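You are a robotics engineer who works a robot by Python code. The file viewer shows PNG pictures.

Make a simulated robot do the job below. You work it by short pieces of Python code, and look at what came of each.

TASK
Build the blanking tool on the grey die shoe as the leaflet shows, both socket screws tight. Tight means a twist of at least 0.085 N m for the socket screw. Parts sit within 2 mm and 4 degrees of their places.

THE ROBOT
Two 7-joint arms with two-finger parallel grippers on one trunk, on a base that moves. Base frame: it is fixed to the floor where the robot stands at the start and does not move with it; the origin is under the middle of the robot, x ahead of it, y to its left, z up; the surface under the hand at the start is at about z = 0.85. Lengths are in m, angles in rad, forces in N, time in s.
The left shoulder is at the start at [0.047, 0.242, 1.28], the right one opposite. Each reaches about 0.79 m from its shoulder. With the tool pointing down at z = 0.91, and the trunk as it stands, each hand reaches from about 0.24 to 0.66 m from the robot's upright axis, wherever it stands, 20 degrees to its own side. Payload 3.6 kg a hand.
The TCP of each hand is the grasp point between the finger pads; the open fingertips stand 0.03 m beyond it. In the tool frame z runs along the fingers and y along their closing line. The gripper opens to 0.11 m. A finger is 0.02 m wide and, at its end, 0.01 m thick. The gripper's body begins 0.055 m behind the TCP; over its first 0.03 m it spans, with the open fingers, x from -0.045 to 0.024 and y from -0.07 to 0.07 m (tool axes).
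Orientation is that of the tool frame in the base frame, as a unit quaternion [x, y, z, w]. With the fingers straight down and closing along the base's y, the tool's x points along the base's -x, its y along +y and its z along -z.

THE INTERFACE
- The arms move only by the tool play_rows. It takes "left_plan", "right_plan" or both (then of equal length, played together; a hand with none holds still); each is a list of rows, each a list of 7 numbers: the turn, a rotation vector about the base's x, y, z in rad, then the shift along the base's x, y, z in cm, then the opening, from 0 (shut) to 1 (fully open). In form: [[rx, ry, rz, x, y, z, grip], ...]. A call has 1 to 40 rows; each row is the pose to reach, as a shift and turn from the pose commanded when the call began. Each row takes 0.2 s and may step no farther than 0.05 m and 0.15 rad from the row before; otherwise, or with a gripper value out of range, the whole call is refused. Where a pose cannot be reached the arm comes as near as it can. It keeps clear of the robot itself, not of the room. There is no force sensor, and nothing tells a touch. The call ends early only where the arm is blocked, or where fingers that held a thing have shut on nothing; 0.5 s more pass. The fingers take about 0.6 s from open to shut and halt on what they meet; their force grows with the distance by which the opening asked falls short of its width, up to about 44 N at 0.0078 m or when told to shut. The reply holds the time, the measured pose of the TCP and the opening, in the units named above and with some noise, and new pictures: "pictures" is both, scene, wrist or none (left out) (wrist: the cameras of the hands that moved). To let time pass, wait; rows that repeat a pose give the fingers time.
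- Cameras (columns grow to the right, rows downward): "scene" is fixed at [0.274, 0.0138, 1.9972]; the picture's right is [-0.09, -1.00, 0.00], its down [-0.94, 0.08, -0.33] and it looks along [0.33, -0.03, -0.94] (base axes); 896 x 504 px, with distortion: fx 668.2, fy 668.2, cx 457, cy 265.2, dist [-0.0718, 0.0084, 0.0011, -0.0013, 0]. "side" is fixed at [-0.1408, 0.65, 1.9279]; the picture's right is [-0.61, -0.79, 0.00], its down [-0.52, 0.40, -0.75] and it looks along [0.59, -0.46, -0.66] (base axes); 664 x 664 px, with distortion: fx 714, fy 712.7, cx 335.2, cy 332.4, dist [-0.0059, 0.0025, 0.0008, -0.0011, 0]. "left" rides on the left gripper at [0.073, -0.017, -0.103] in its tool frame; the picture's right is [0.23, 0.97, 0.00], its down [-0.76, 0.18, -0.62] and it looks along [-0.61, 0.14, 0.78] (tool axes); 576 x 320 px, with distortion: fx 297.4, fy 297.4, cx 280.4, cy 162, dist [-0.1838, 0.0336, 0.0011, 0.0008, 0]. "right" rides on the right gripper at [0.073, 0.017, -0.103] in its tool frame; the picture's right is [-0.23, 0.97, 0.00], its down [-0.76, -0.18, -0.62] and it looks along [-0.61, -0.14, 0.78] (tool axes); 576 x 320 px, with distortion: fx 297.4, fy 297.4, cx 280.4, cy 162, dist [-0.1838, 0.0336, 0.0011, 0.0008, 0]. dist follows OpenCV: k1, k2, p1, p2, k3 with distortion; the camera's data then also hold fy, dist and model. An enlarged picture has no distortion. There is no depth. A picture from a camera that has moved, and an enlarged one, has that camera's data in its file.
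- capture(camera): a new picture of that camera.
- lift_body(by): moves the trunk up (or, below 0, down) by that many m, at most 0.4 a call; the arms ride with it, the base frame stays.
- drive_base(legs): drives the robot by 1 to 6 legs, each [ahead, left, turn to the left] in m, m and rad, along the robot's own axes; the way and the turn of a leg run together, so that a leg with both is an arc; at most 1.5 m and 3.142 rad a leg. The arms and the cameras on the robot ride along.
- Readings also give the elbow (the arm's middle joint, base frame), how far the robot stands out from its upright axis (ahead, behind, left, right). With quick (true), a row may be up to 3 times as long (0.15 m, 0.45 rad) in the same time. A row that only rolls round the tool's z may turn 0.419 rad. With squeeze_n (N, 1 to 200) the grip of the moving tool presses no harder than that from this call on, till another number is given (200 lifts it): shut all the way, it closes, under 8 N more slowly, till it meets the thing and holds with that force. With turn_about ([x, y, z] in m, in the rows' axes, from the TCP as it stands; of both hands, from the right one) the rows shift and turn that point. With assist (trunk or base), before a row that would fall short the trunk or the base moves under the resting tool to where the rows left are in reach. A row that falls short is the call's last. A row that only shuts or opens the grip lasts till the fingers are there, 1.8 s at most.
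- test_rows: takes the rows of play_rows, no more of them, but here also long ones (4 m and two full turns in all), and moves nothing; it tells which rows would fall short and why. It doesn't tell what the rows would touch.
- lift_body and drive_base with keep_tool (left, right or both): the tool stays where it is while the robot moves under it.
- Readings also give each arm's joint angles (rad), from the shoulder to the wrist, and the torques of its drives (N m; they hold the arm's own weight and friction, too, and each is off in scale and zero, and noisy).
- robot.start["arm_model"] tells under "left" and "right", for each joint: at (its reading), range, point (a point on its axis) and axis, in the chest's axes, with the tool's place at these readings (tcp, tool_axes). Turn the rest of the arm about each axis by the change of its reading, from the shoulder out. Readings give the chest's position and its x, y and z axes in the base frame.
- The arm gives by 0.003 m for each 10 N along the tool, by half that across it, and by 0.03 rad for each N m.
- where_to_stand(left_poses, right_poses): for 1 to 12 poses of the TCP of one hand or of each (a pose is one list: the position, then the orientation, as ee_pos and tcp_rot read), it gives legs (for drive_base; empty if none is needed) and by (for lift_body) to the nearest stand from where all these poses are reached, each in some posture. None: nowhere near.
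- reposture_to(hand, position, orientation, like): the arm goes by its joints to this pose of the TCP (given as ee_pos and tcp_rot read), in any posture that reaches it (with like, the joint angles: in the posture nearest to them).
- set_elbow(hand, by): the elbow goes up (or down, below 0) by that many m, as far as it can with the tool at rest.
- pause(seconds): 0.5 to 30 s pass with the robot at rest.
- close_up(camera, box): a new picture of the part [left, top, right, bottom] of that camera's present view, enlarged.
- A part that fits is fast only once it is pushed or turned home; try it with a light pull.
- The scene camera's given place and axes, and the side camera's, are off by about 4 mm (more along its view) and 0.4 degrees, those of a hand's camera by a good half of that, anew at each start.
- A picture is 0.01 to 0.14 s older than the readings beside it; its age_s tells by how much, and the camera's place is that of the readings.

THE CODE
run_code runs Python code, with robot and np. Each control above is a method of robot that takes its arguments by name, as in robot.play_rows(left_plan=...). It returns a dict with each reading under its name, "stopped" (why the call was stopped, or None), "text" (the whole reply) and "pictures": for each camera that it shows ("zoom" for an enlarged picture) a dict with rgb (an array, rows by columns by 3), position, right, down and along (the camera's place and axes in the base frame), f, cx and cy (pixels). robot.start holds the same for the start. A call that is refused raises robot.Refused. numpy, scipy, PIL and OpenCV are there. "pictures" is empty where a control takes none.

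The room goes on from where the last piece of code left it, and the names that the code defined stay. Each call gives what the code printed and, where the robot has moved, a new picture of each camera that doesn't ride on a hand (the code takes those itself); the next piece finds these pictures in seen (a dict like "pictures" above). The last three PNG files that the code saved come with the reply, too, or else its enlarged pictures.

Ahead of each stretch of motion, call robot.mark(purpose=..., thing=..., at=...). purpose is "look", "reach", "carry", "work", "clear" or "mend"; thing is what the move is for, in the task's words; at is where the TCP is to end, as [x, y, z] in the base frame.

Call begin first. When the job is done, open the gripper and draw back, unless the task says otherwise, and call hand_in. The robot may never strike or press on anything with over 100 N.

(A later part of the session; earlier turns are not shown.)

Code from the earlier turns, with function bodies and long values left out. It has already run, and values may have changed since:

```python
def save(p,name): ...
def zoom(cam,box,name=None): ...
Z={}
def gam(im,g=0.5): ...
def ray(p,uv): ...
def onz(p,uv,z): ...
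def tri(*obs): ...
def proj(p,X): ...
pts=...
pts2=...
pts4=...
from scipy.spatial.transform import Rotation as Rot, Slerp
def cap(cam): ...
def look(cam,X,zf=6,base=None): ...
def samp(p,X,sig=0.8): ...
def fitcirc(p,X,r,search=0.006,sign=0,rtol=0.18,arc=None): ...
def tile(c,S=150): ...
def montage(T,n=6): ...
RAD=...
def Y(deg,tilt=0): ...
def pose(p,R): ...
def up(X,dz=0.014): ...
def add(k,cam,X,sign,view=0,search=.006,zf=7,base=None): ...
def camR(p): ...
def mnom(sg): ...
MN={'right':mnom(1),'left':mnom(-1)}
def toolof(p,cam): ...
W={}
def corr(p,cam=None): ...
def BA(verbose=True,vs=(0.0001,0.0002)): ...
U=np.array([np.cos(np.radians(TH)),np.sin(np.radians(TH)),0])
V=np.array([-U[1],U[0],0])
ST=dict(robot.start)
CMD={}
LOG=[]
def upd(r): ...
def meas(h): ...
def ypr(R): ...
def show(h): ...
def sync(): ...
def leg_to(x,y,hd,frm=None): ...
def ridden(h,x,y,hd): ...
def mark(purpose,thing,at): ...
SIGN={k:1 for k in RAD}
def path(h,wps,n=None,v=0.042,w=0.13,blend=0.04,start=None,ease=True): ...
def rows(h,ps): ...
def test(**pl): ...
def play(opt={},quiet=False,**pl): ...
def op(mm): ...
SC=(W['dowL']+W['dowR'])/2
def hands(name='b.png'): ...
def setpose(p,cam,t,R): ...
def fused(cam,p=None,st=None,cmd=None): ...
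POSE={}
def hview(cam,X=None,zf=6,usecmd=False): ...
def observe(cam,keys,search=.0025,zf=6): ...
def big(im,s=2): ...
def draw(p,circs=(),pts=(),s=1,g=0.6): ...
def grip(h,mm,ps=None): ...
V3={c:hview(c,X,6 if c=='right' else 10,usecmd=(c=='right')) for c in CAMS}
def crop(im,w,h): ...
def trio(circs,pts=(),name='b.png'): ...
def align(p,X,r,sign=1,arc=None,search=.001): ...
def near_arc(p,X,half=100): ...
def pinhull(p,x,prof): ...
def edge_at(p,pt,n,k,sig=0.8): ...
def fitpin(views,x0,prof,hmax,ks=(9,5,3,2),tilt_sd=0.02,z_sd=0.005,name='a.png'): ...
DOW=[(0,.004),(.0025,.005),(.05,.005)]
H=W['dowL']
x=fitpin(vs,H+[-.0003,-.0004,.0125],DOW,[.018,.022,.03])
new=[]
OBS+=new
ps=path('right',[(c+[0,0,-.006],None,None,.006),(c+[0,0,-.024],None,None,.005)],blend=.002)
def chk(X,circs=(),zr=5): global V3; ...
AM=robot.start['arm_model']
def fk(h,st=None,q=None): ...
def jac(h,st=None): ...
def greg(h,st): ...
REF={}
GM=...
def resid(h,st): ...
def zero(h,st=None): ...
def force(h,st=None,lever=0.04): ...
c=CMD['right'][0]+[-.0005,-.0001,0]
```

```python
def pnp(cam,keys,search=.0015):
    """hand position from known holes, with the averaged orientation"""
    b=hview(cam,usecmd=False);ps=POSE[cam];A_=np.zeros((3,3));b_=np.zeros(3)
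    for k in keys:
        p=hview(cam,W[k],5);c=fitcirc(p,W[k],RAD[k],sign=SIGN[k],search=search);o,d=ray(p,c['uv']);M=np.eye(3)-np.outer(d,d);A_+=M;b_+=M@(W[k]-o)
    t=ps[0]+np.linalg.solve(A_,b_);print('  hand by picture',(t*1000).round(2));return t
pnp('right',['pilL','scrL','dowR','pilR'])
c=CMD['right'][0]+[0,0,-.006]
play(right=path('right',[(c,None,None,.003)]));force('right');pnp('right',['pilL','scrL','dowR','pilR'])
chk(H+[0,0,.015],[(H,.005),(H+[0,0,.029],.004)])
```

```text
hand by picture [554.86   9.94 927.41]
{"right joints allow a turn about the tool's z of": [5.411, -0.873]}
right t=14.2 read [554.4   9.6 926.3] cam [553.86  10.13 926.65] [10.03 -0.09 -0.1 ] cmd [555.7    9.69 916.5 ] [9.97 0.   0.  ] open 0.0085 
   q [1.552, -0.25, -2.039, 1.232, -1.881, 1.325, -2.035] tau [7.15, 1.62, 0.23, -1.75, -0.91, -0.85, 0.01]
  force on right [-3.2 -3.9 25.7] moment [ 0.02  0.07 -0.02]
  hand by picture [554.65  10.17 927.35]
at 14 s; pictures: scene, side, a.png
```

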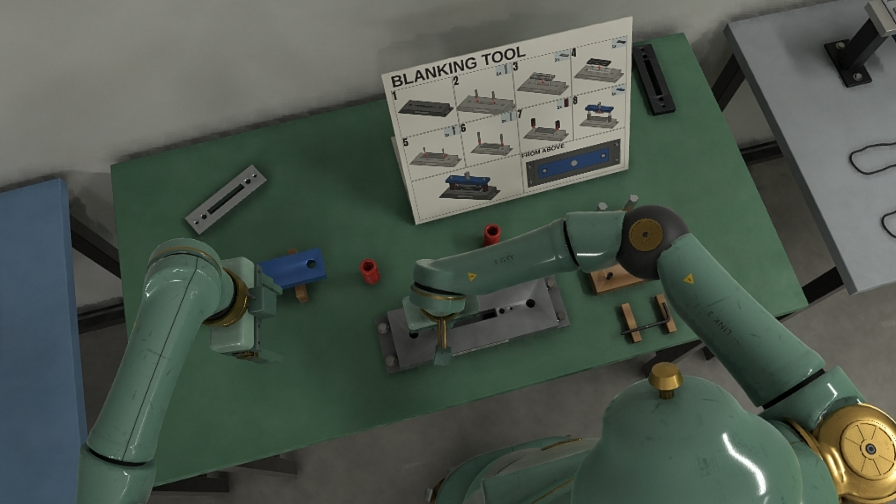

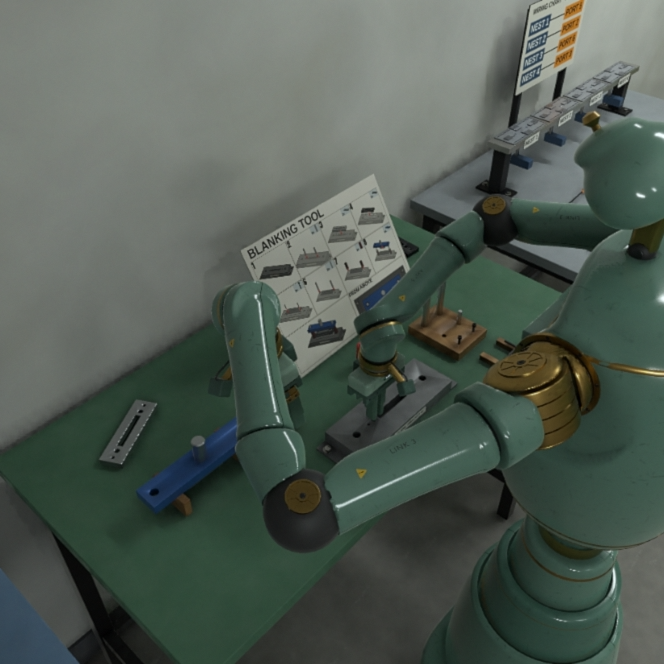

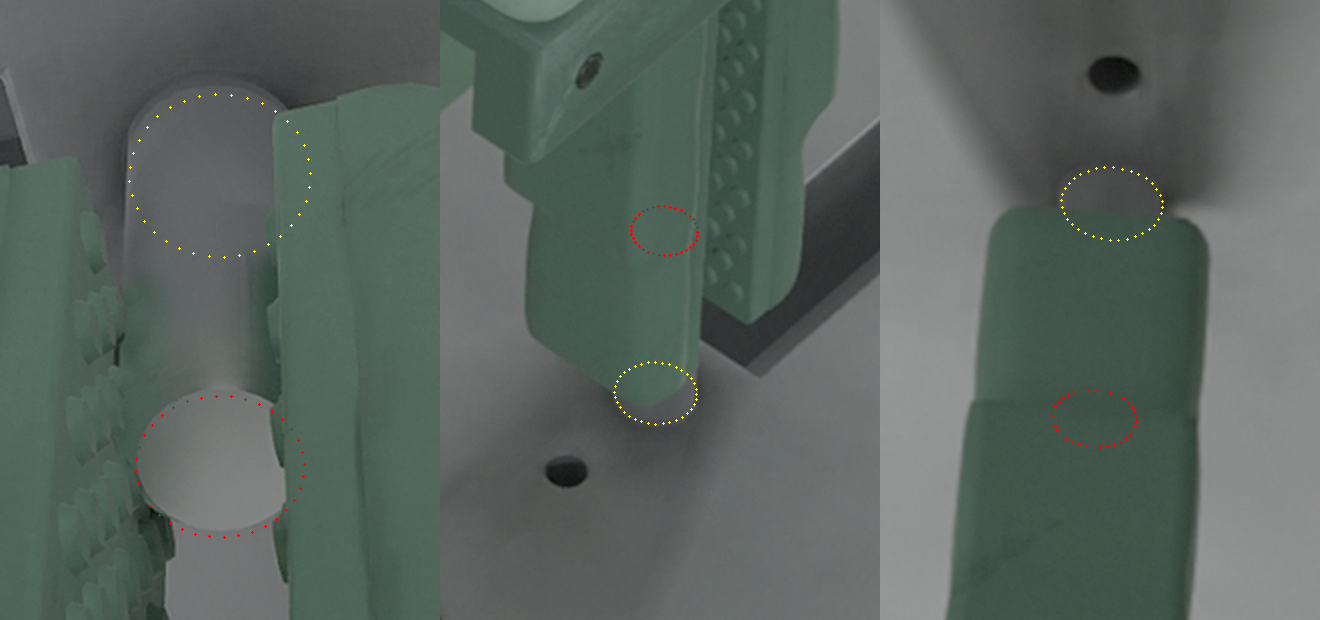

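```python
ims=[]
for k,r_ in[('dowL',.005),('dowR',.005),('pilL',.008)]:
    o=[o for o in OBS if o[0]==k and o[1]=='scene'][0];p=corr(o[3],'scene')
    ims.append(crop(draw(p,[(W[k]-[0,0,.026],r_),(W[k]-[0,0,.030],r_)],s=6,g=.45),440,440))
save(np.hstack(ims),'b.png')
c=CMD['right'][0].copy();c[2]=.9288
play(right=path('right',[(c,None,None,.006)]));force('right');pnp('right',['pilL','scrL','dowR','pilR'])
chk(H+[0,0,.015],[(H,.005),(H+[0,0,.029],.004)])
```

```text
{"right joints allow a turn about the tool's z of": [5.411, -0.873]}
right t=15.1 read [554.4   9.2 926.6] cam [554.12   9.46 927.76] [10.16  0.02  0.06] cmd [555.7    9.69 928.8 ] [9.97 0.   0.  ] open 0.0085 
   q [1.559, -0.241, -2.037, 1.253, -1.883, 1.321, -2.023] tau [15.62, 1.34, 6.1, -1.16, -0.35, 0.23, 0.07]
  force on right [-0.3  1.4 -2.2] moment [-0.07  0.22  0.03]
  hand by picture [554.8    9.95 927.5 ]
at 15 s; pictures: scene, side, b.png, a.png
```

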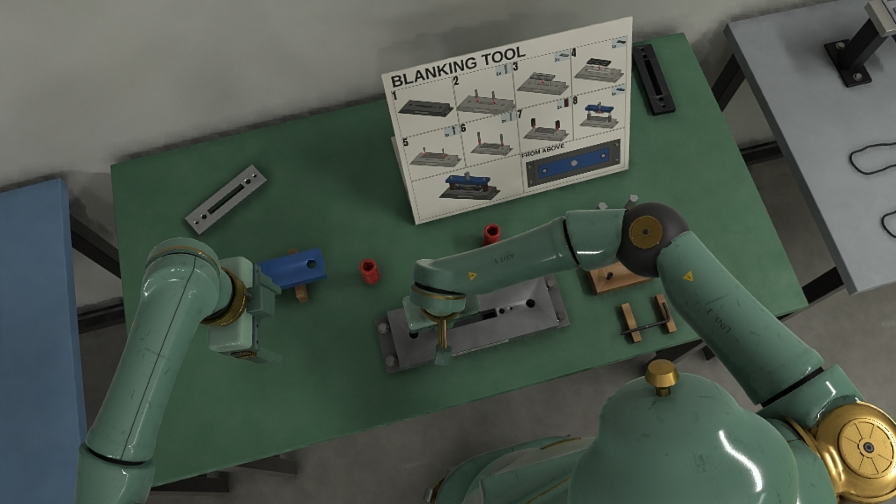

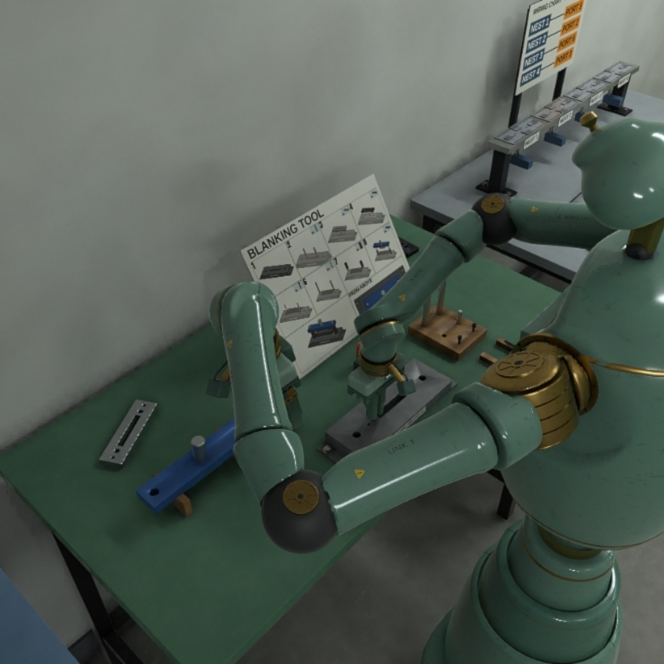

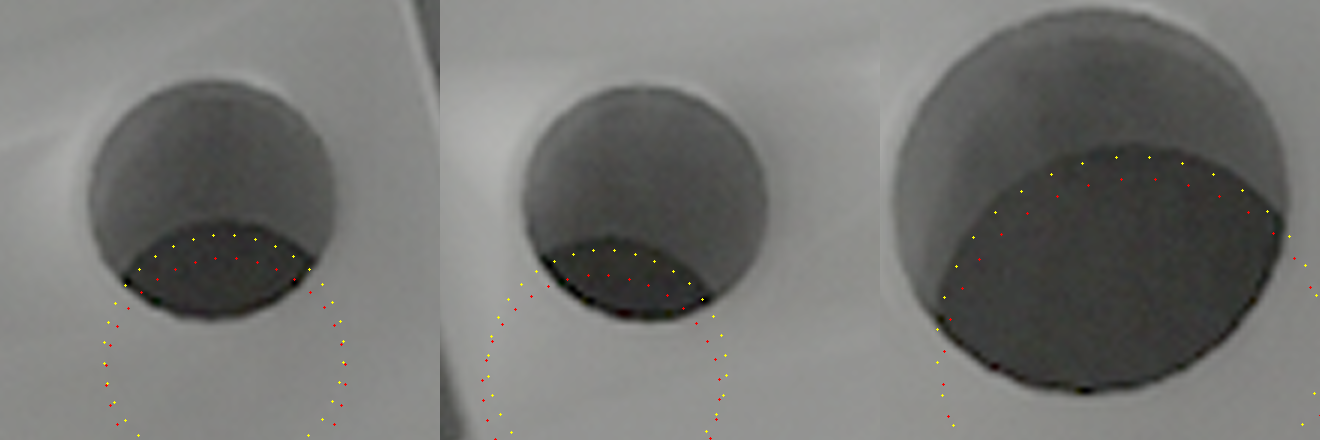

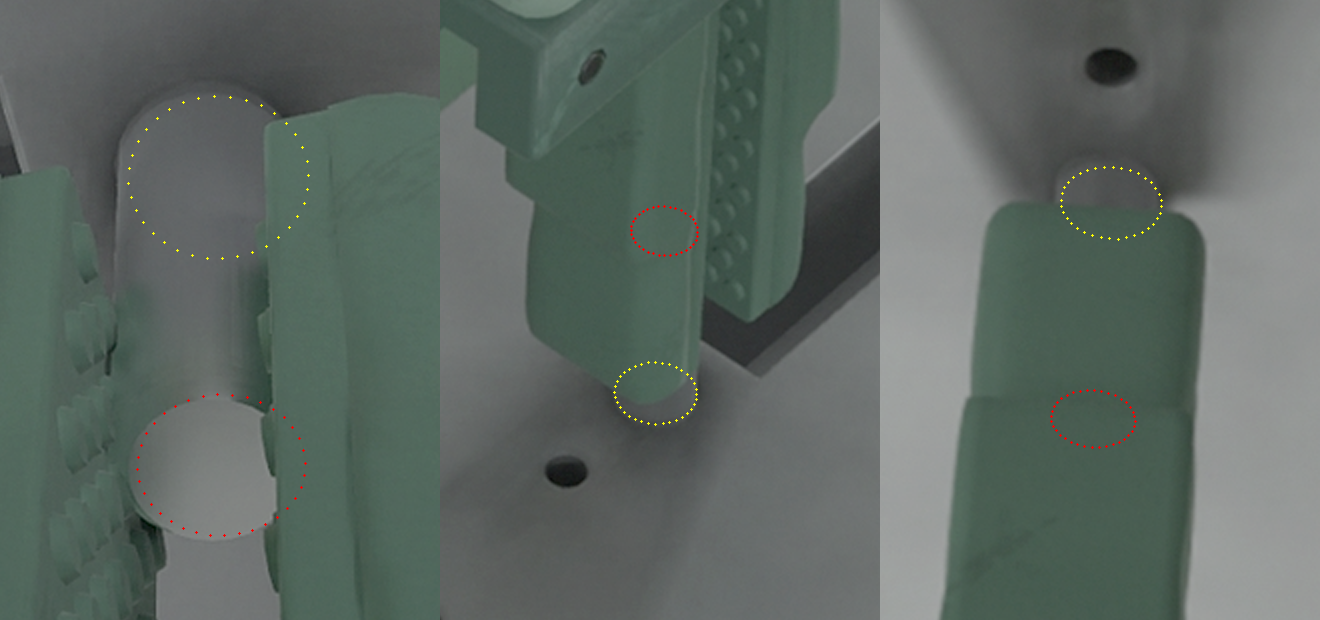

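```python
c=CMD['right'][0].copy()
mark('clear','dowel pin',c+[0,0,.04])
play(right=grip('right',26),quiet=True)
mark('reach','dowel pin',W['d2']+[0,0,.016])
play(right=path('right',[(c+[0,0,.018],None,None,.02),(c+[0,0,.06],),(W['d2']+[0,0,.08],),(W['d2']+[0,0,.04],None,None,.02)]))
T=[];new=[];o=observe('right',['d2','s1','s2'])
RAD['tL']=RAD['tR']=.004;SIGN['tL']=SIGN['tR']=0;W['tL']=W['dowL']+[0,0,.031]
cs=[observe(c_,['tL'])[0] for c_ in('scene','side','left')];print(tri(*[(c_['p'],c_['uv']) for c_ in cs[:2]]))
save(montage(T),'a.png')
```

```text
{"right joints allow a turn about the tool's z of": [5.411, -0.873]}
{"right joints allow a turn about the tool's z of": [5.934, -0.524]}
right t=18.9 read [ 663.4 -337.8  948.8] cam [ 662.42 -338.09  949.76] [10.11  0.02  0.08] cmd [ 666.39 -335.88  949.76] [9.97 0.   0.  ] open 0.0262 
   q [1.792, 0.744, -2.244, 1.806, -1.911, 1.157, -2.436] tau [14.55, 0.22, 6.31, -0.42, -0.23, 0.09, 0.08]
0 right d2 [ 665.69 -335.85  909.76] d [-0.71  0.03  0.  ] dia 8.0 res 0.015
1 right s1 [ 616.75 -287.68  893.33] d [-0.74  0.    0.  ] dia 9.75 res 0.026
2 right s2 [ 626.32 -342.71  893.33] d [-0.82  0.03  0.  ] dia 9.75 res 0.02
3 scene tL [555.     9.86 911.92] d [-0.31 -0.01  0.  ] dia 7.99 res 0.044
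4 side tL [554.52  10.55 911.92] d [-0.79  0.69  0.  ] dia 8.08 res 0.064
5 left tL [555.18  13.06 911.92] d [-0.13  3.2   0.  ] dia 8.24 res 0.064
(array([0.5553, 0.0099, 0.9108]), [np.float64(0.0), np.float64(0.0)])
at 19 s; pictures: scene, side, a.png
```

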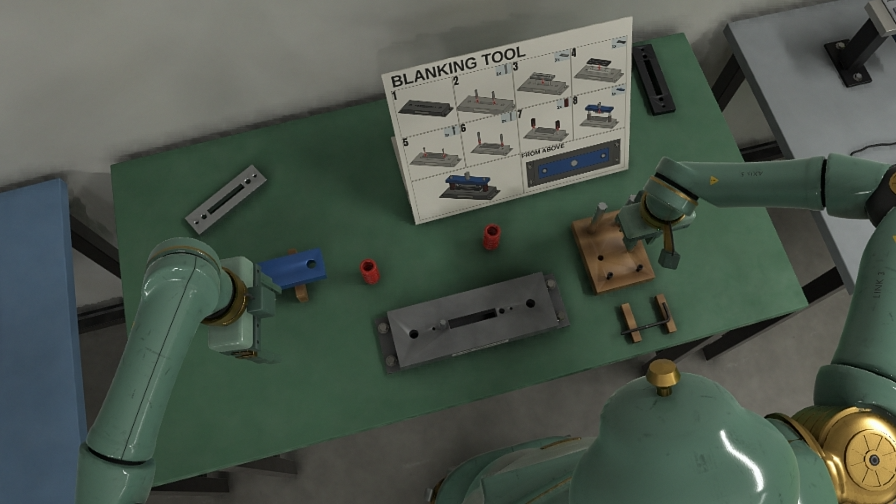

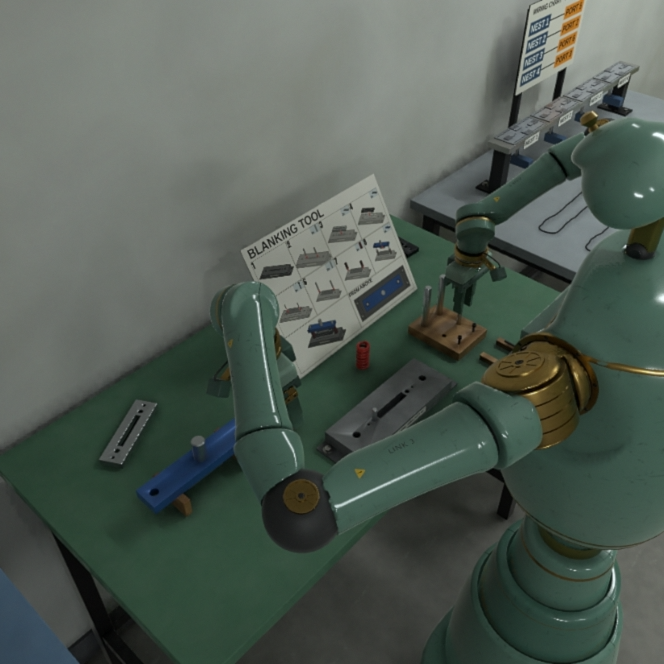

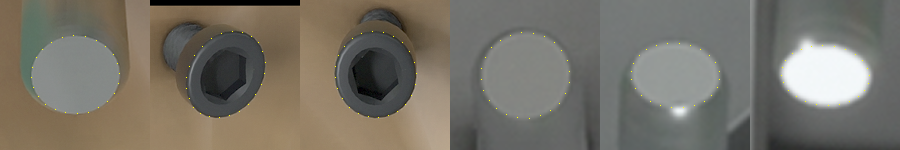

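```python
for s in LOG[-6:]: print(s['time'],s['left_ee_pos'],s['right_ee_pos'],s['robot x, y, heading'],s['chest position'],s['chest axes'][0])
OBS+=new[:5]
def rebase(h,t=None,R=None):
    """in free air: take the measured pose as the commanded one"""
    f=fused(h);CMD[h]=(np.array(t if t is not None else f[0]),R if R is not None else CMD[h][1])
t=POSE['right'][0]+(W['d2']-o[0]['X']);t[2]=(2*t[2]+CMD['right'][0][2])/3;print(t);rebase('right',t)
ps=path('right',[(W['d2']+[0,0,.016],None,op(22),.012)]);ps+=grip('right',0,ps)
play(right=ps)
p=hview('right',W['d2']+[0,0,-.018],4);save(draw(p,[(W['d2'],.004),(W['d2']-[0,0,.039],.005)],s=1),'b.png')
```

```text
12.1 [0.5238, 0.2456, 1.1296] [0.5539, 0.0102, 0.9391] [0.1894, -0.1706, 0.163] [0.2164, -0.1642, 1.2824] [0.9838, 0.1622, -0.0759]
13.3 [0.5223, 0.2461, 1.1306] [0.5545, 0.0093, 0.9265] [0.1894, -0.1706, 0.163] [0.2162, -0.1642, 1.2819] [0.9839, 0.1621, -0.0749]
14.2 [0.5202, 0.2458, 1.1307] [0.5544, 0.0096, 0.9263] [0.1895, -0.1706, 0.163] [0.214, -0.165, 1.2823] [0.984, 0.1621, -0.0741]
15.1 [0.5224, 0.2477, 1.1289] [0.5544, 0.0092, 0.9266] [0.1895, -0.1705, 0.163] [0.2169, -0.1632, 1.2813] [0.9838, 0.1623, -0.0763]
15.7 [0.5225, 0.2474, 1.129] [0.5546, 0.0096, 0.9277] [0.1895, -0.1706, 0.163] [0.2169, -0.1634, 1.2816] [0.9838, 0.162, -0.0762]
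18.9 [0.5221, 0.2479, 1.1287] [0.6634, -0.3378, 0.9488] [0.1895, -0.1706, 0.163] [0.2172, -0.1642, 1.282] [0.9838, 0.1621, -0.0762]
[ 0.6636 -0.338   0.9494]
{"right joints allow a turn about the tool's z of": [5.934, -0.524]}
right t=20.3 read [ 668.1 -335.8  926.3] cam [ 666.8  -334.09  925.06] [10.17 -0.34 -0.09] cmd [ 666.39 -335.88  925.76] [9.97 0.   0.  ] open 0.0087 
   q [1.731, 0.71, -2.243, 1.751, -1.93, 1.115, -2.419] tau [15.1, 1.01, 6.33, -0.51, -0.12, 0.02, -0.01]
at 20 s; pictures: scene, side, b.png
```

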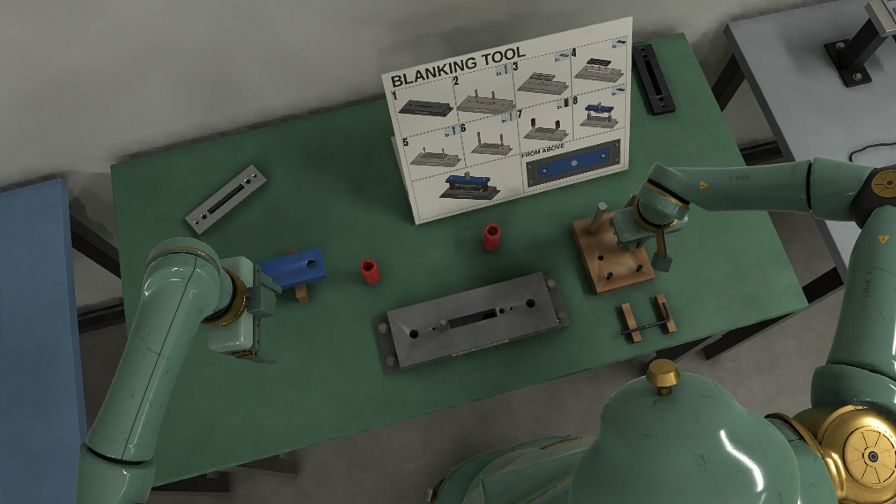

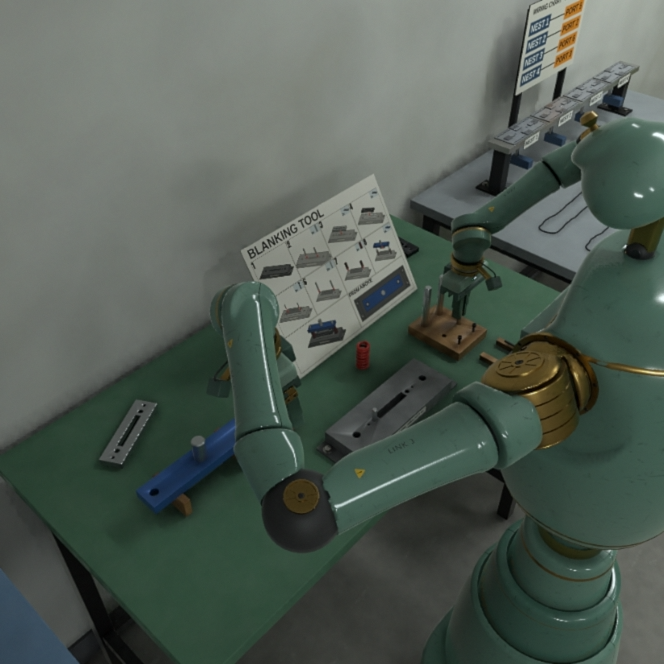

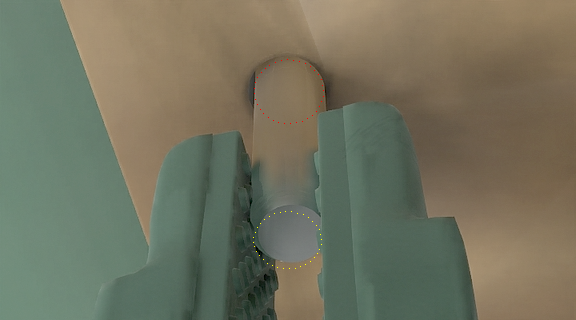

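```python
g=CMD['right'][0];H=W['dowR'];hv=H+[0,0,.083]
mark('carry','dowel pin',H+[0,0,.046])
play(right=path('right',[(g+[0,0,.025],None,None,.015),(g+[0,0,.07],),(hv+[0,0,.025],),(hv,None,None,.02)]))
zero('right')
def pinviews(H,r,dz=.008,cams=('right','side','left'),zr=6,zo=10,hand='right'):
    vs=[]
    for c in cams:
        p=hview(c,H+[0,0,dz],zr if c==hand else zo);vs.append(align(p,H,r,arc=near_arc(p,H,95 if c==hand else 120),search=.002))
    return vs
vs=pinviews(H,.005);t=POSE['right'][0]
x=fitpin(vs,t-[0,0,.0712],DOW,[.018,.022,.03],ks=(12,6,3,2));print((x[:3]-H)*1000)
```

```text
{"right joints allow a turn about the tool's z of": [5.411, -1.047]}
right t=22.9 read [574.  -91.1 965.1] cam [574.43 -91.37 965.18] [10.07 -0.37 -0.01] cmd [573.16 -92.46 963.92] [9.97 0.   0.  ] open 0.0087 
   q [1.702, 0.089, -2.039, 1.67, -1.93, 1.304, -1.951] tau [15.25, 1.6, 6.66, -0.51, -0.22, 0.03, 0.07]
align right [ 0.55 -0.04  0.  ] dia 10.18 res 0.015
align side [ 0.15 -0.01  0.  ] dia 10.03 res 0.042
align left [-0.18 -2.65  0.  ] dia 9.93 res 0.058
pin tip [572.96 -92.04 893.87] lean deg [0.13 0.45] res px 0.31
[-0.1968  0.4184 12.9501]
at 23 s; pictures: scene, side, a.png
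```

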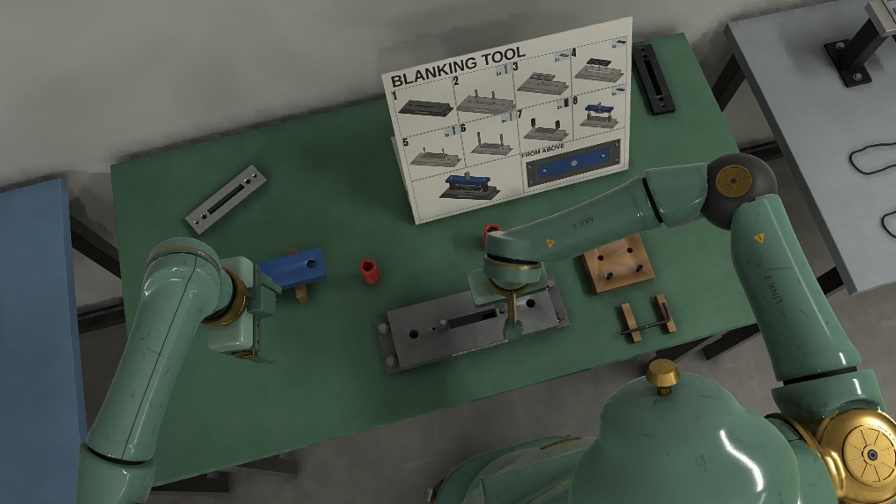

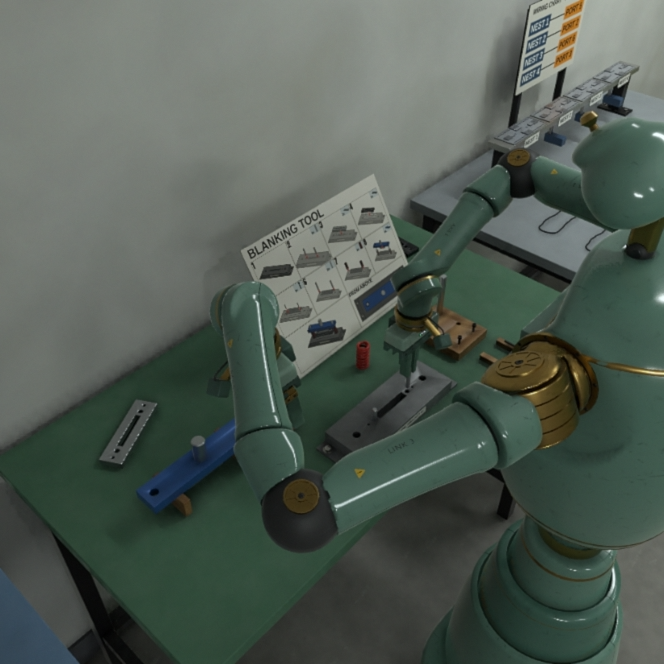

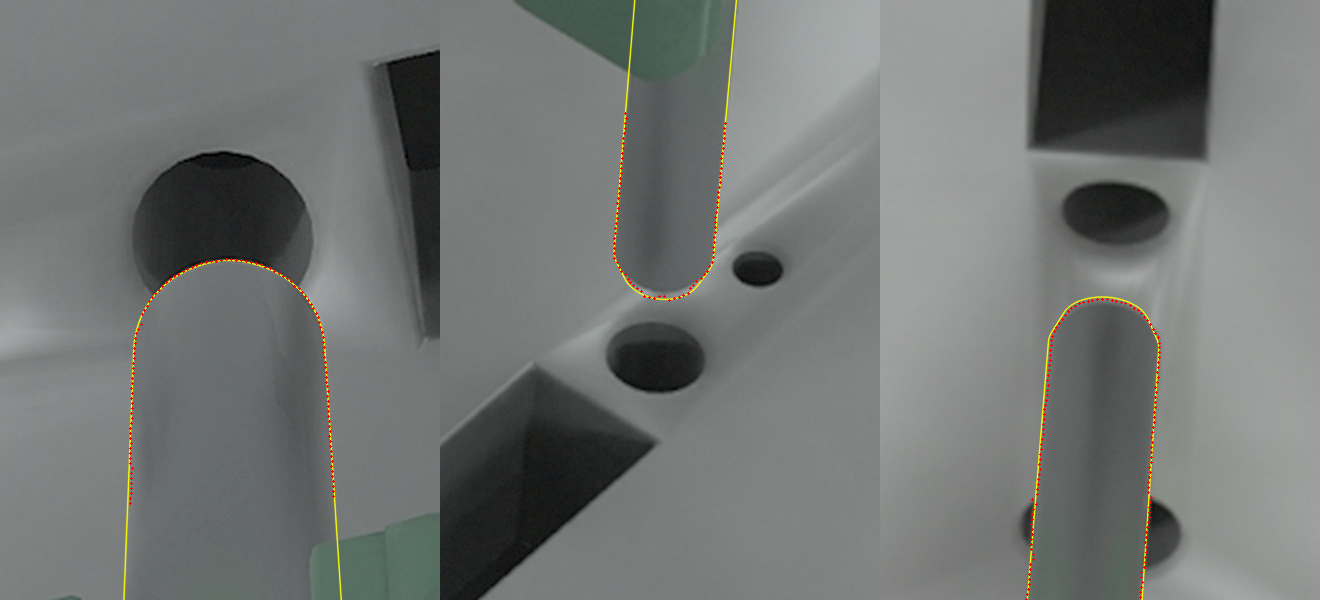

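```python
c=CMD['right'][0]+np.r_[(H-x[:3])[:2],0]+[-.0001,-.0001,0];z0=c[2]-(x[2]-H[2])
play(right=path('right',[(c+[0,0,-.006],None,None,.006),(c+[0,0,-.021],None,None,.005)],blend=.002));w=force('right')
if w[2]<8:
    c[2]=z0-.0252-.007;mark('work','dowel pin',c+[0,0,.007])
    play(right=path('right',[(c,None,None,.006)]));force('right');pnp('right',['pilL','scrR','pilR'])
    c=c.copy();c[2]=z0-.0252+.0016
    play(right=path('right',[(c,None,None,.006)]));force('right');pnp('right',['pilL','scrR','pilR'])
chk(H+[0,0,.015],[(H,.005),(H+[0,0,.030],.004)])
```

```text
{"right joints allow a turn about the tool's z of": [5.411, -1.047]}
right t=24.6 read [575.8 -90.6 942.3] cam [574.44 -91.64 943.2 ] [10.1  -0.14 -0.37] cmd [573.25 -92.98 942.92] [9.97 0.   0.  ] open 0.0087 
   q [1.656, 0.072, -2.065, 1.63, -1.95, 1.278, -1.95] tau [15.1, 0.28, 7.13, -1.31, -0.49, -0.58, 0.05]
  force on right [-1.6 -4.   2.4] moment [ 0.24 -0.16 -0.01]
{"right joints allow a turn about the tool's z of": [5.411, -1.047]}
right t=25.9 read [573.3 -91.6 925.1] cam [574.12 -91.85 926.36] [ 9.94 -0.42 -0.37] cmd [573.25 -92.98 918.77] [9.97 0.   0.  ] open 0.0087 
   q [1.621, 0.061, -2.084, 1.6, -1.972, 1.251, -1.937] tau [8.77, -0.13, 2.7, -0.09, -0.2, -0.78, 0.06]
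  force on right [ 0.4 -4.1 19.3] moment [-0.02 -0.05 -0.01]
  hand by picture [574.8  -91.44 926.62]
{"right joints allow a turn about the tool's z of": [5.411, -1.047]}
right t=26.6 read [574.2 -92.6 926.9] cam [574.69 -91.73 926.88] [10.1  -0.29 -0.34] cmd [573.25 -92.98 927.37] [9.97 0.   0.  ] open 0.0087 
   q [1.627, 0.063, -2.082, 1.607, -1.969, 1.253, -1.936] tau [15.29, -0.23, 7.92, -0.53, -0.2, -0.61, 0.09]
  force on right [-0.  -4.1  0.2] moment [ 0.15 -0.14  0.03]
  hand by picture [574.86 -91.4  927.33]
at 27 s; pictures: scene, side, a.png
```

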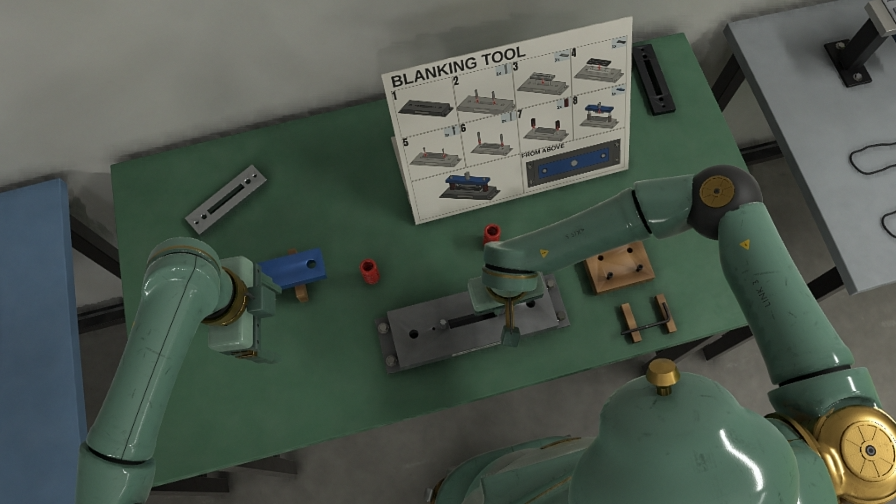

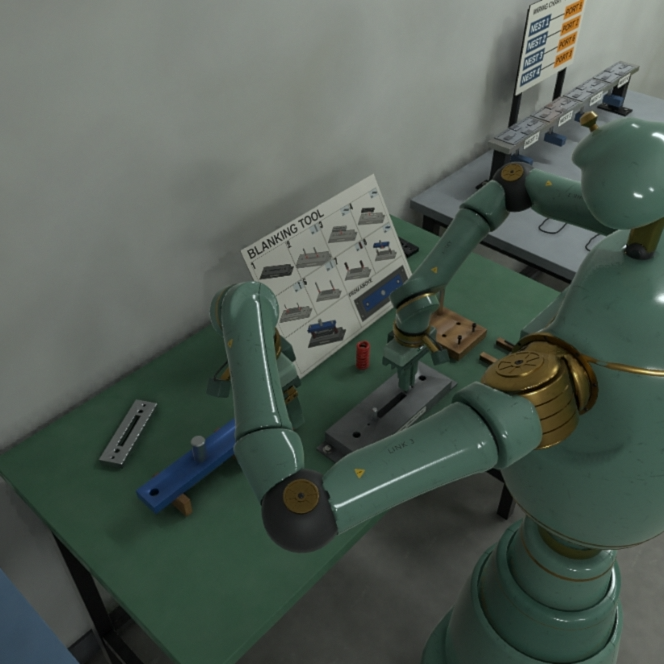

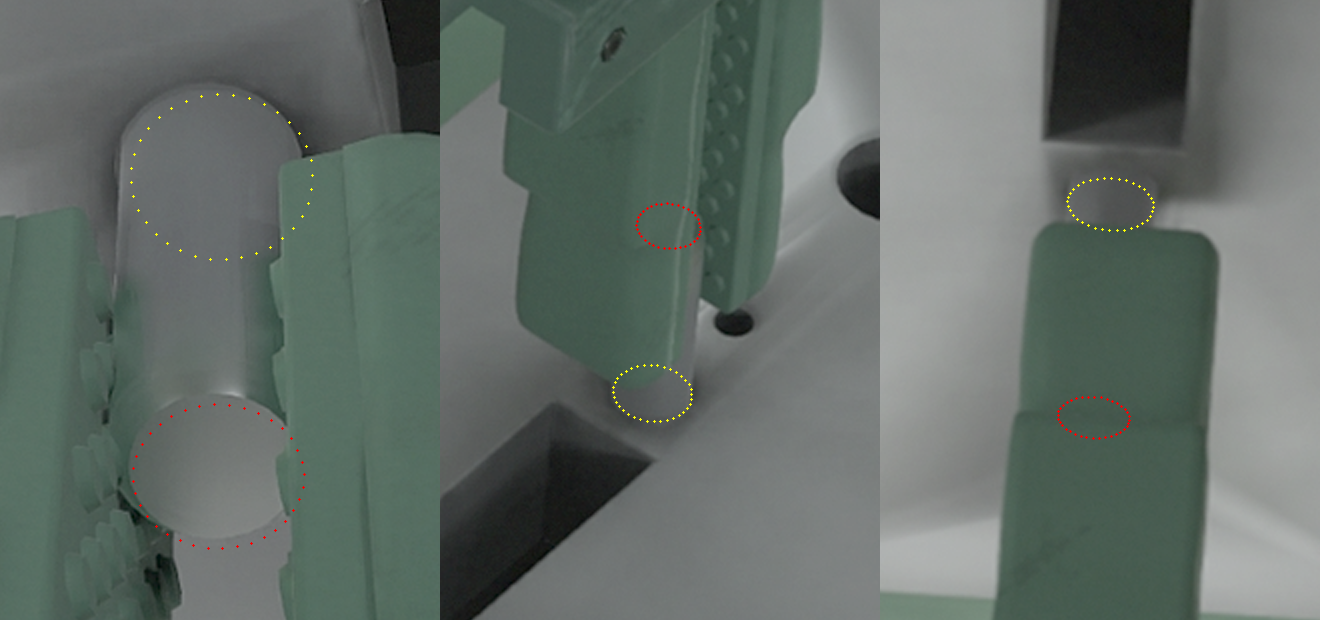

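```python
c=CMD['right'][0]+[0,0,.0015]
play(right=path('right',[(c,None,None,.006)]));force('right');pnp('right',['pilL','scrR','pilR'])
chk(H+[0,0,.015],[(H,.005),(H+[0,0,.030],.004)])
```

```text
{"right joints allow a turn about the tool's z of": [5.411, -1.047]}
right t=27.0 read [574.5 -90.9 927.4] cam [574.01 -91.79 928.87] [10.09 -0.34 -0.43] cmd [573.25 -92.98 928.87] [9.97 0.   0.  ] open 0.0087 
   q [1.628, 0.063, -2.082, 1.609, -1.967, 1.255, -1.936] tau [15.76, 0.33, 7.92, -0.2, -0.15, -0.5, 0.08]
  force on right [ 0.3 -2.7 -1.4] moment [-0.04 -0.1   0.01]
  hand by picture [574.79 -91.32 928.31]
at 27 s; pictures: scene, side, a.png
```

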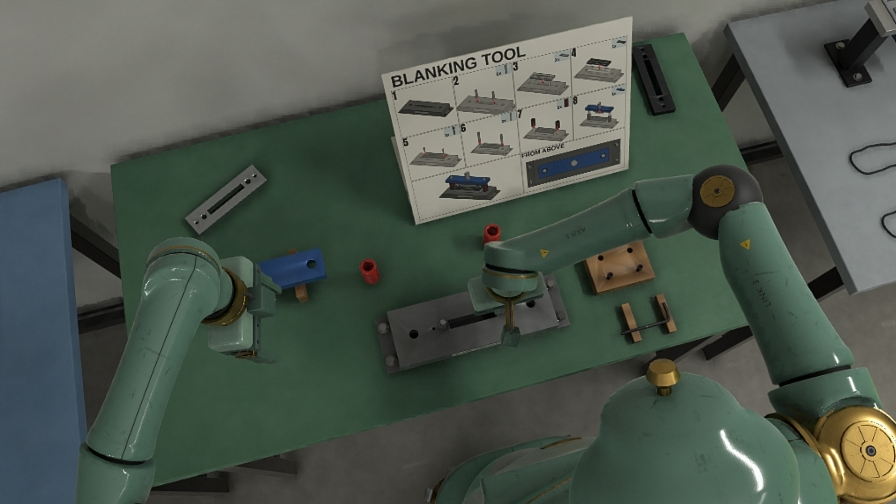

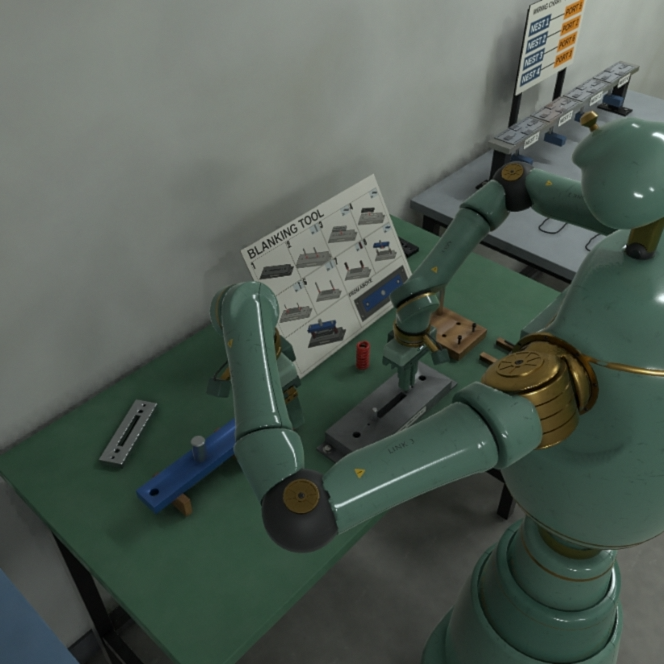

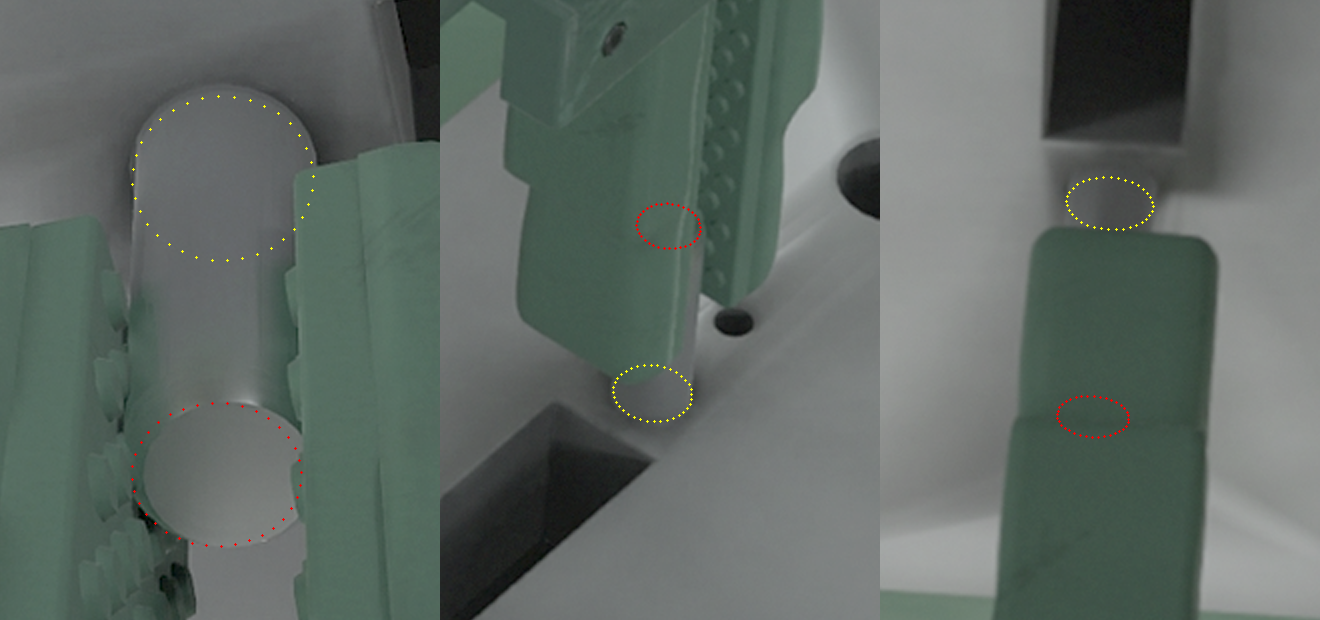

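```python
c=CMD['right'][0]+[0,-.0002,0];c[2]=z0-.0252-.0125
play(right=path('right',[(c,None,None,.005)]));force('right');pnp('right',['pilL','scrR','pilR'])
chk(H+[0,0,.015],[(H,.005),(H+[0,0,.030],.004)])
p=zoom('scene',[440,165,500,205]);save(gam(p['rgb'],.6),'b.png')
p=zoom('scene',[522,112,572,146]);save(gam(p['rgb'],.7),'c.png')
```

```text
{"right joints allow a turn about the tool's z of": [5.411, -1.047]}
right t=28.3 read [575.1 -91.3 924.2] cam [574.96 -91.79 924.15] [10.07 -0.27 -0.34] cmd [573.25 -93.18 913.27] [9.97 0.   0.  ] open 0.0087 
   q [1.616, 0.058, -2.086, 1.587, -1.963, 1.25, -1.95] tau [6.85, -0.39, 1.47, -1.63, -0.88, -1.45, 0.05]
  force on right [-3.  -7.8 28.3] moment [ 0.18 -0.13 -0.01]
  hand by picture [575.42 -91.29 925.39]
at 28 s; pictures: scene, side, a.png, b.png, c.png
```

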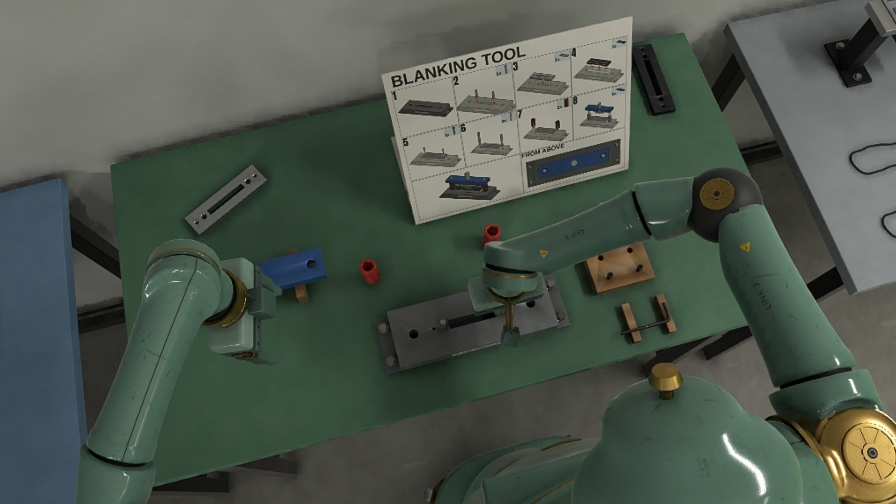

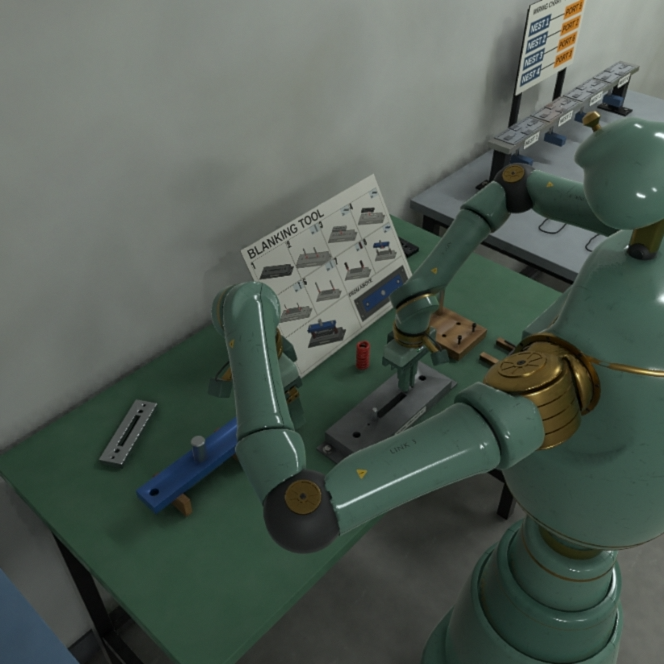

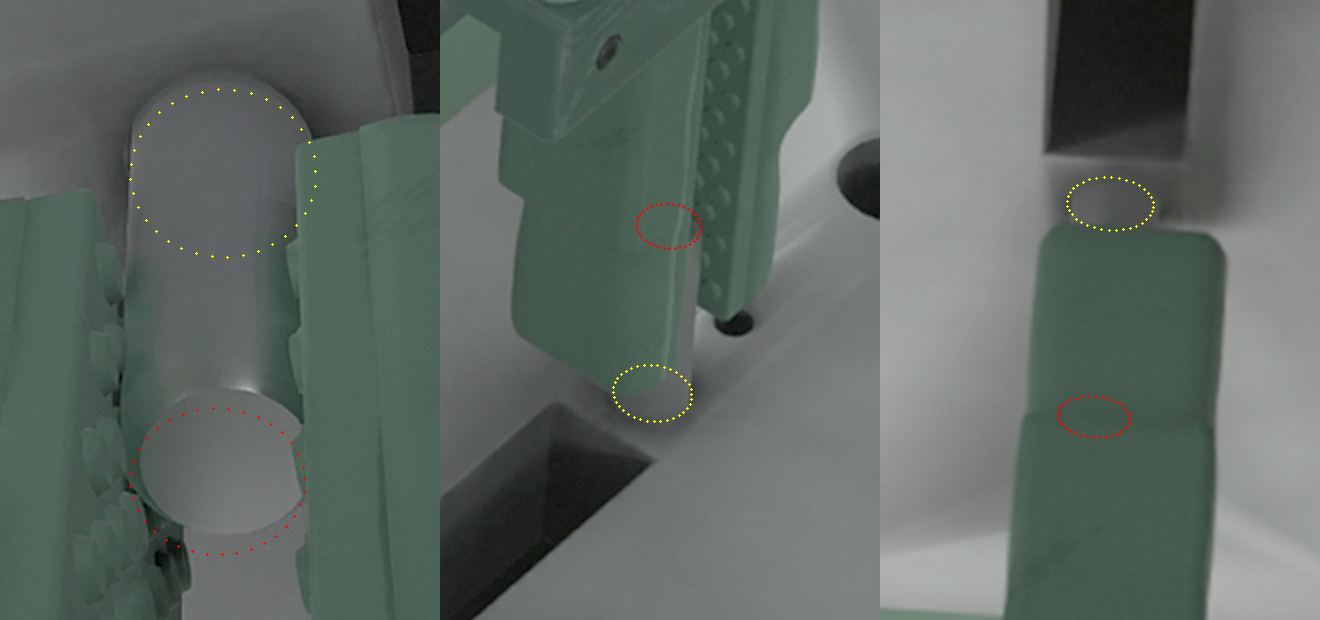

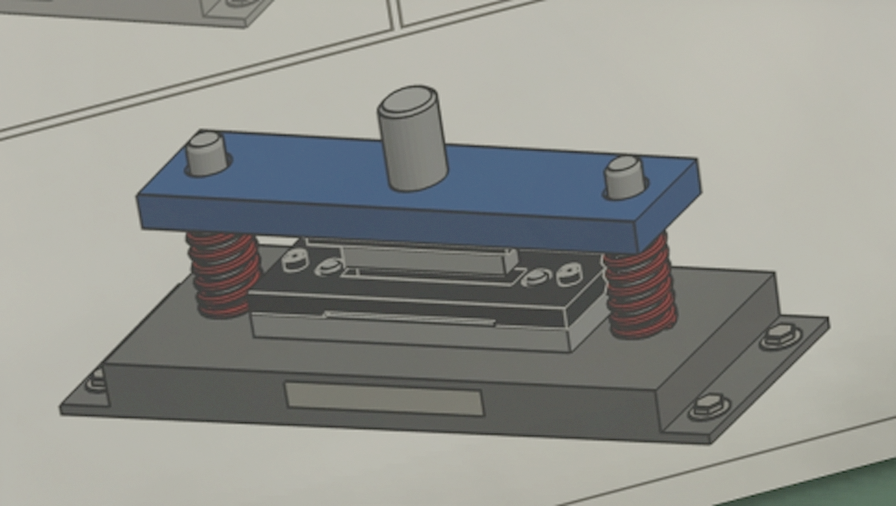

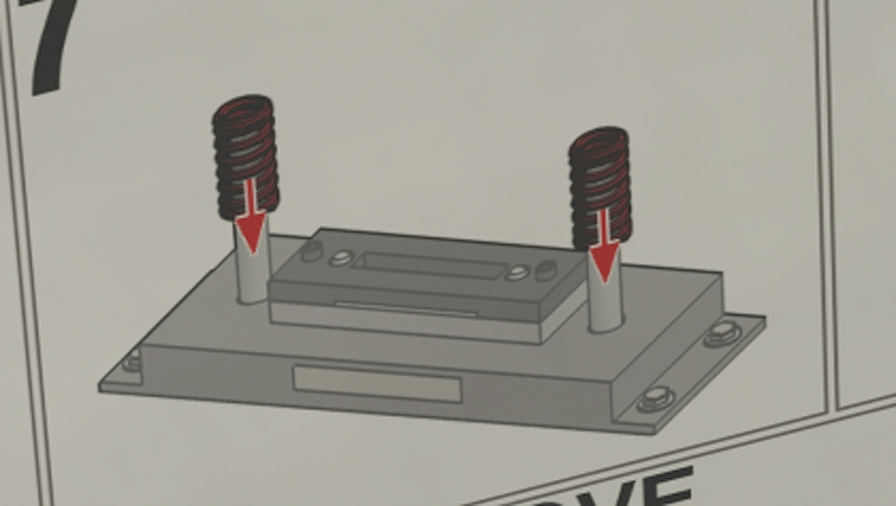

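```python
p=zoom('scene',[515,68,571,99]);save(big(gam(p['rgb'],.9),1.5),'a.png')
p=zoom('scene',[572,55,628,86]);save(big(gam(p['rgb'],.9),1.5),'b.png')
sc_=lambda k:corr(Z[k],'scene');sd_=lambda k:corr(Z[k],'side')
for k,(a,b) in pts4.items(): print(k,tri((sc_('die'),a),(sd_('s_left'),b)))
for k,(a,b) in pts2.items(): print(k,tri((sc_('rack'),a),(sd_('s_rack'),b)))
for k,(a,b) in pts.items(): print(k,tri((sc_('shoe'),a),(sd_('s_shoe'),b)))
X=tri((sc_('die'),pts4['dc4'][0]),(sd_('s_left'),pts4['dc4'][1]))[0]
p=hview('side',X,12);a=draw(p,pts=[X-[0,0,d] for d in(0,.01,.012,.014,.016)])
X=SC+.14*V-.05*U;X=SC+.14*V+.05*U
p=hview('side',X-[0,0,.015],12);b=draw(p,pts=[X-[0,0,d] for d in(0,.02,.024,.026,.03)])
save(np.hstack([a,b]),'c.png')
```

```text
dieD1 (array([0.8073, 0.4353, 0.8621]), [np.float64(0.08), np.float64(0.08)])
dieD2 (array([0.872 , 0.3543, 0.8626]), [np.float64(0.1), np.float64(0.1)])
dieS1 (array([0.7966, 0.4486, 0.8621]), [np.float64(0.07), np.float64(0.07)])
dieS2 (array([0.8828, 0.341 , 0.8623]), [np.float64(0.1), np.float64(0.1)])
dc1 (array([0.8069, 0.4709, 0.863 ]), [np.float64(0.02), np.float64(0.02)])
dc2 (array([0.9075, 0.3468, 0.862 ]), [np.float64(0.23), np.float64(0.23)])
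dc3 (array([0.8714, 0.3181, 0.8627]), [np.float64(0.05), np.float64(0.05)])
dc4 (array([0.7717, 0.4424, 0.8631]), [np.float64(0.15), np.float64(0.15)])
dc4b (array([0.7718, 0.4428, 0.8509]), [np.float64(0.52), np.float64(0.52)])
p1 (array([ 0.7113, -0.271 ,  0.9792]), [np.float64(0.37), np.float64(0.37)])
p2 (array([ 0.7208, -0.326 ,  0.9795]), [np.float64(0.23), np.float64(0.23)])
d1 (array([ 0.6569, -0.2809,  0.9095]), [np.float64(0.08), np.float64(0.08)])
d2 (array([ 0.6663, -0.3356,  0.9101]), [np.float64(0.11), np.float64(0.11)])
s1 (array([ 0.6173, -0.2873,  0.894 ]), [np.float64(0.13), np.float64(0.13)])
s2 (array([ 0.6268, -0.3422,  0.894 ]), [np.float64(0.24), np.float64(0.24)])
rFL (array([ 0.7314, -0.2418,  0.8705]), [np.float64(0.11), np.float64(0.11)])
rNL (array([ 0.5924, -0.2638,  0.8735]), [np.float64(0.13), np.float64(0.13)])
rNLb (array([ 0.5923, -0.2637,  0.8528]), [np.float64(0.11), np.float64(0.11)])
pilL (array([0.5465, 0.0609, 0.8808]), [np.float64(0.0), np.float64(0.0)])
pilR (array([ 0.5822, -0.1439,  0.8808]), [np.float64(0.02), np.float64(0.02)])
dowL (array([0.5553, 0.0099, 0.8812]), [np.float64(0.0), np.float64(0.0)])
dowR (array([ 0.5731, -0.0925,  0.881 ]), [np.float64(0.02), np.float64(0.02)])
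scrL (array([0.5522, 0.0266, 0.881 ]), [np.float64(0.02), np.float64(0.02)])
scrR (array([ 0.5761, -0.1094,  0.8806]), [np.float64(0.01), np.float64(0.01)])
cFL (array([0.589 , 0.1041, 0.8811]), [np.float64(0.06), np.float64(0.06)])
cFR (array([ 0.6371, -0.1708,  0.8811]), [np.float64(0.12), np.float64(0.12)])
cNR (array([ 0.5397, -0.1877,  0.8795]), [np.float64(0.06), np.float64(0.06)])
at 28 s; pictures: a.png, b.png, c.png
```

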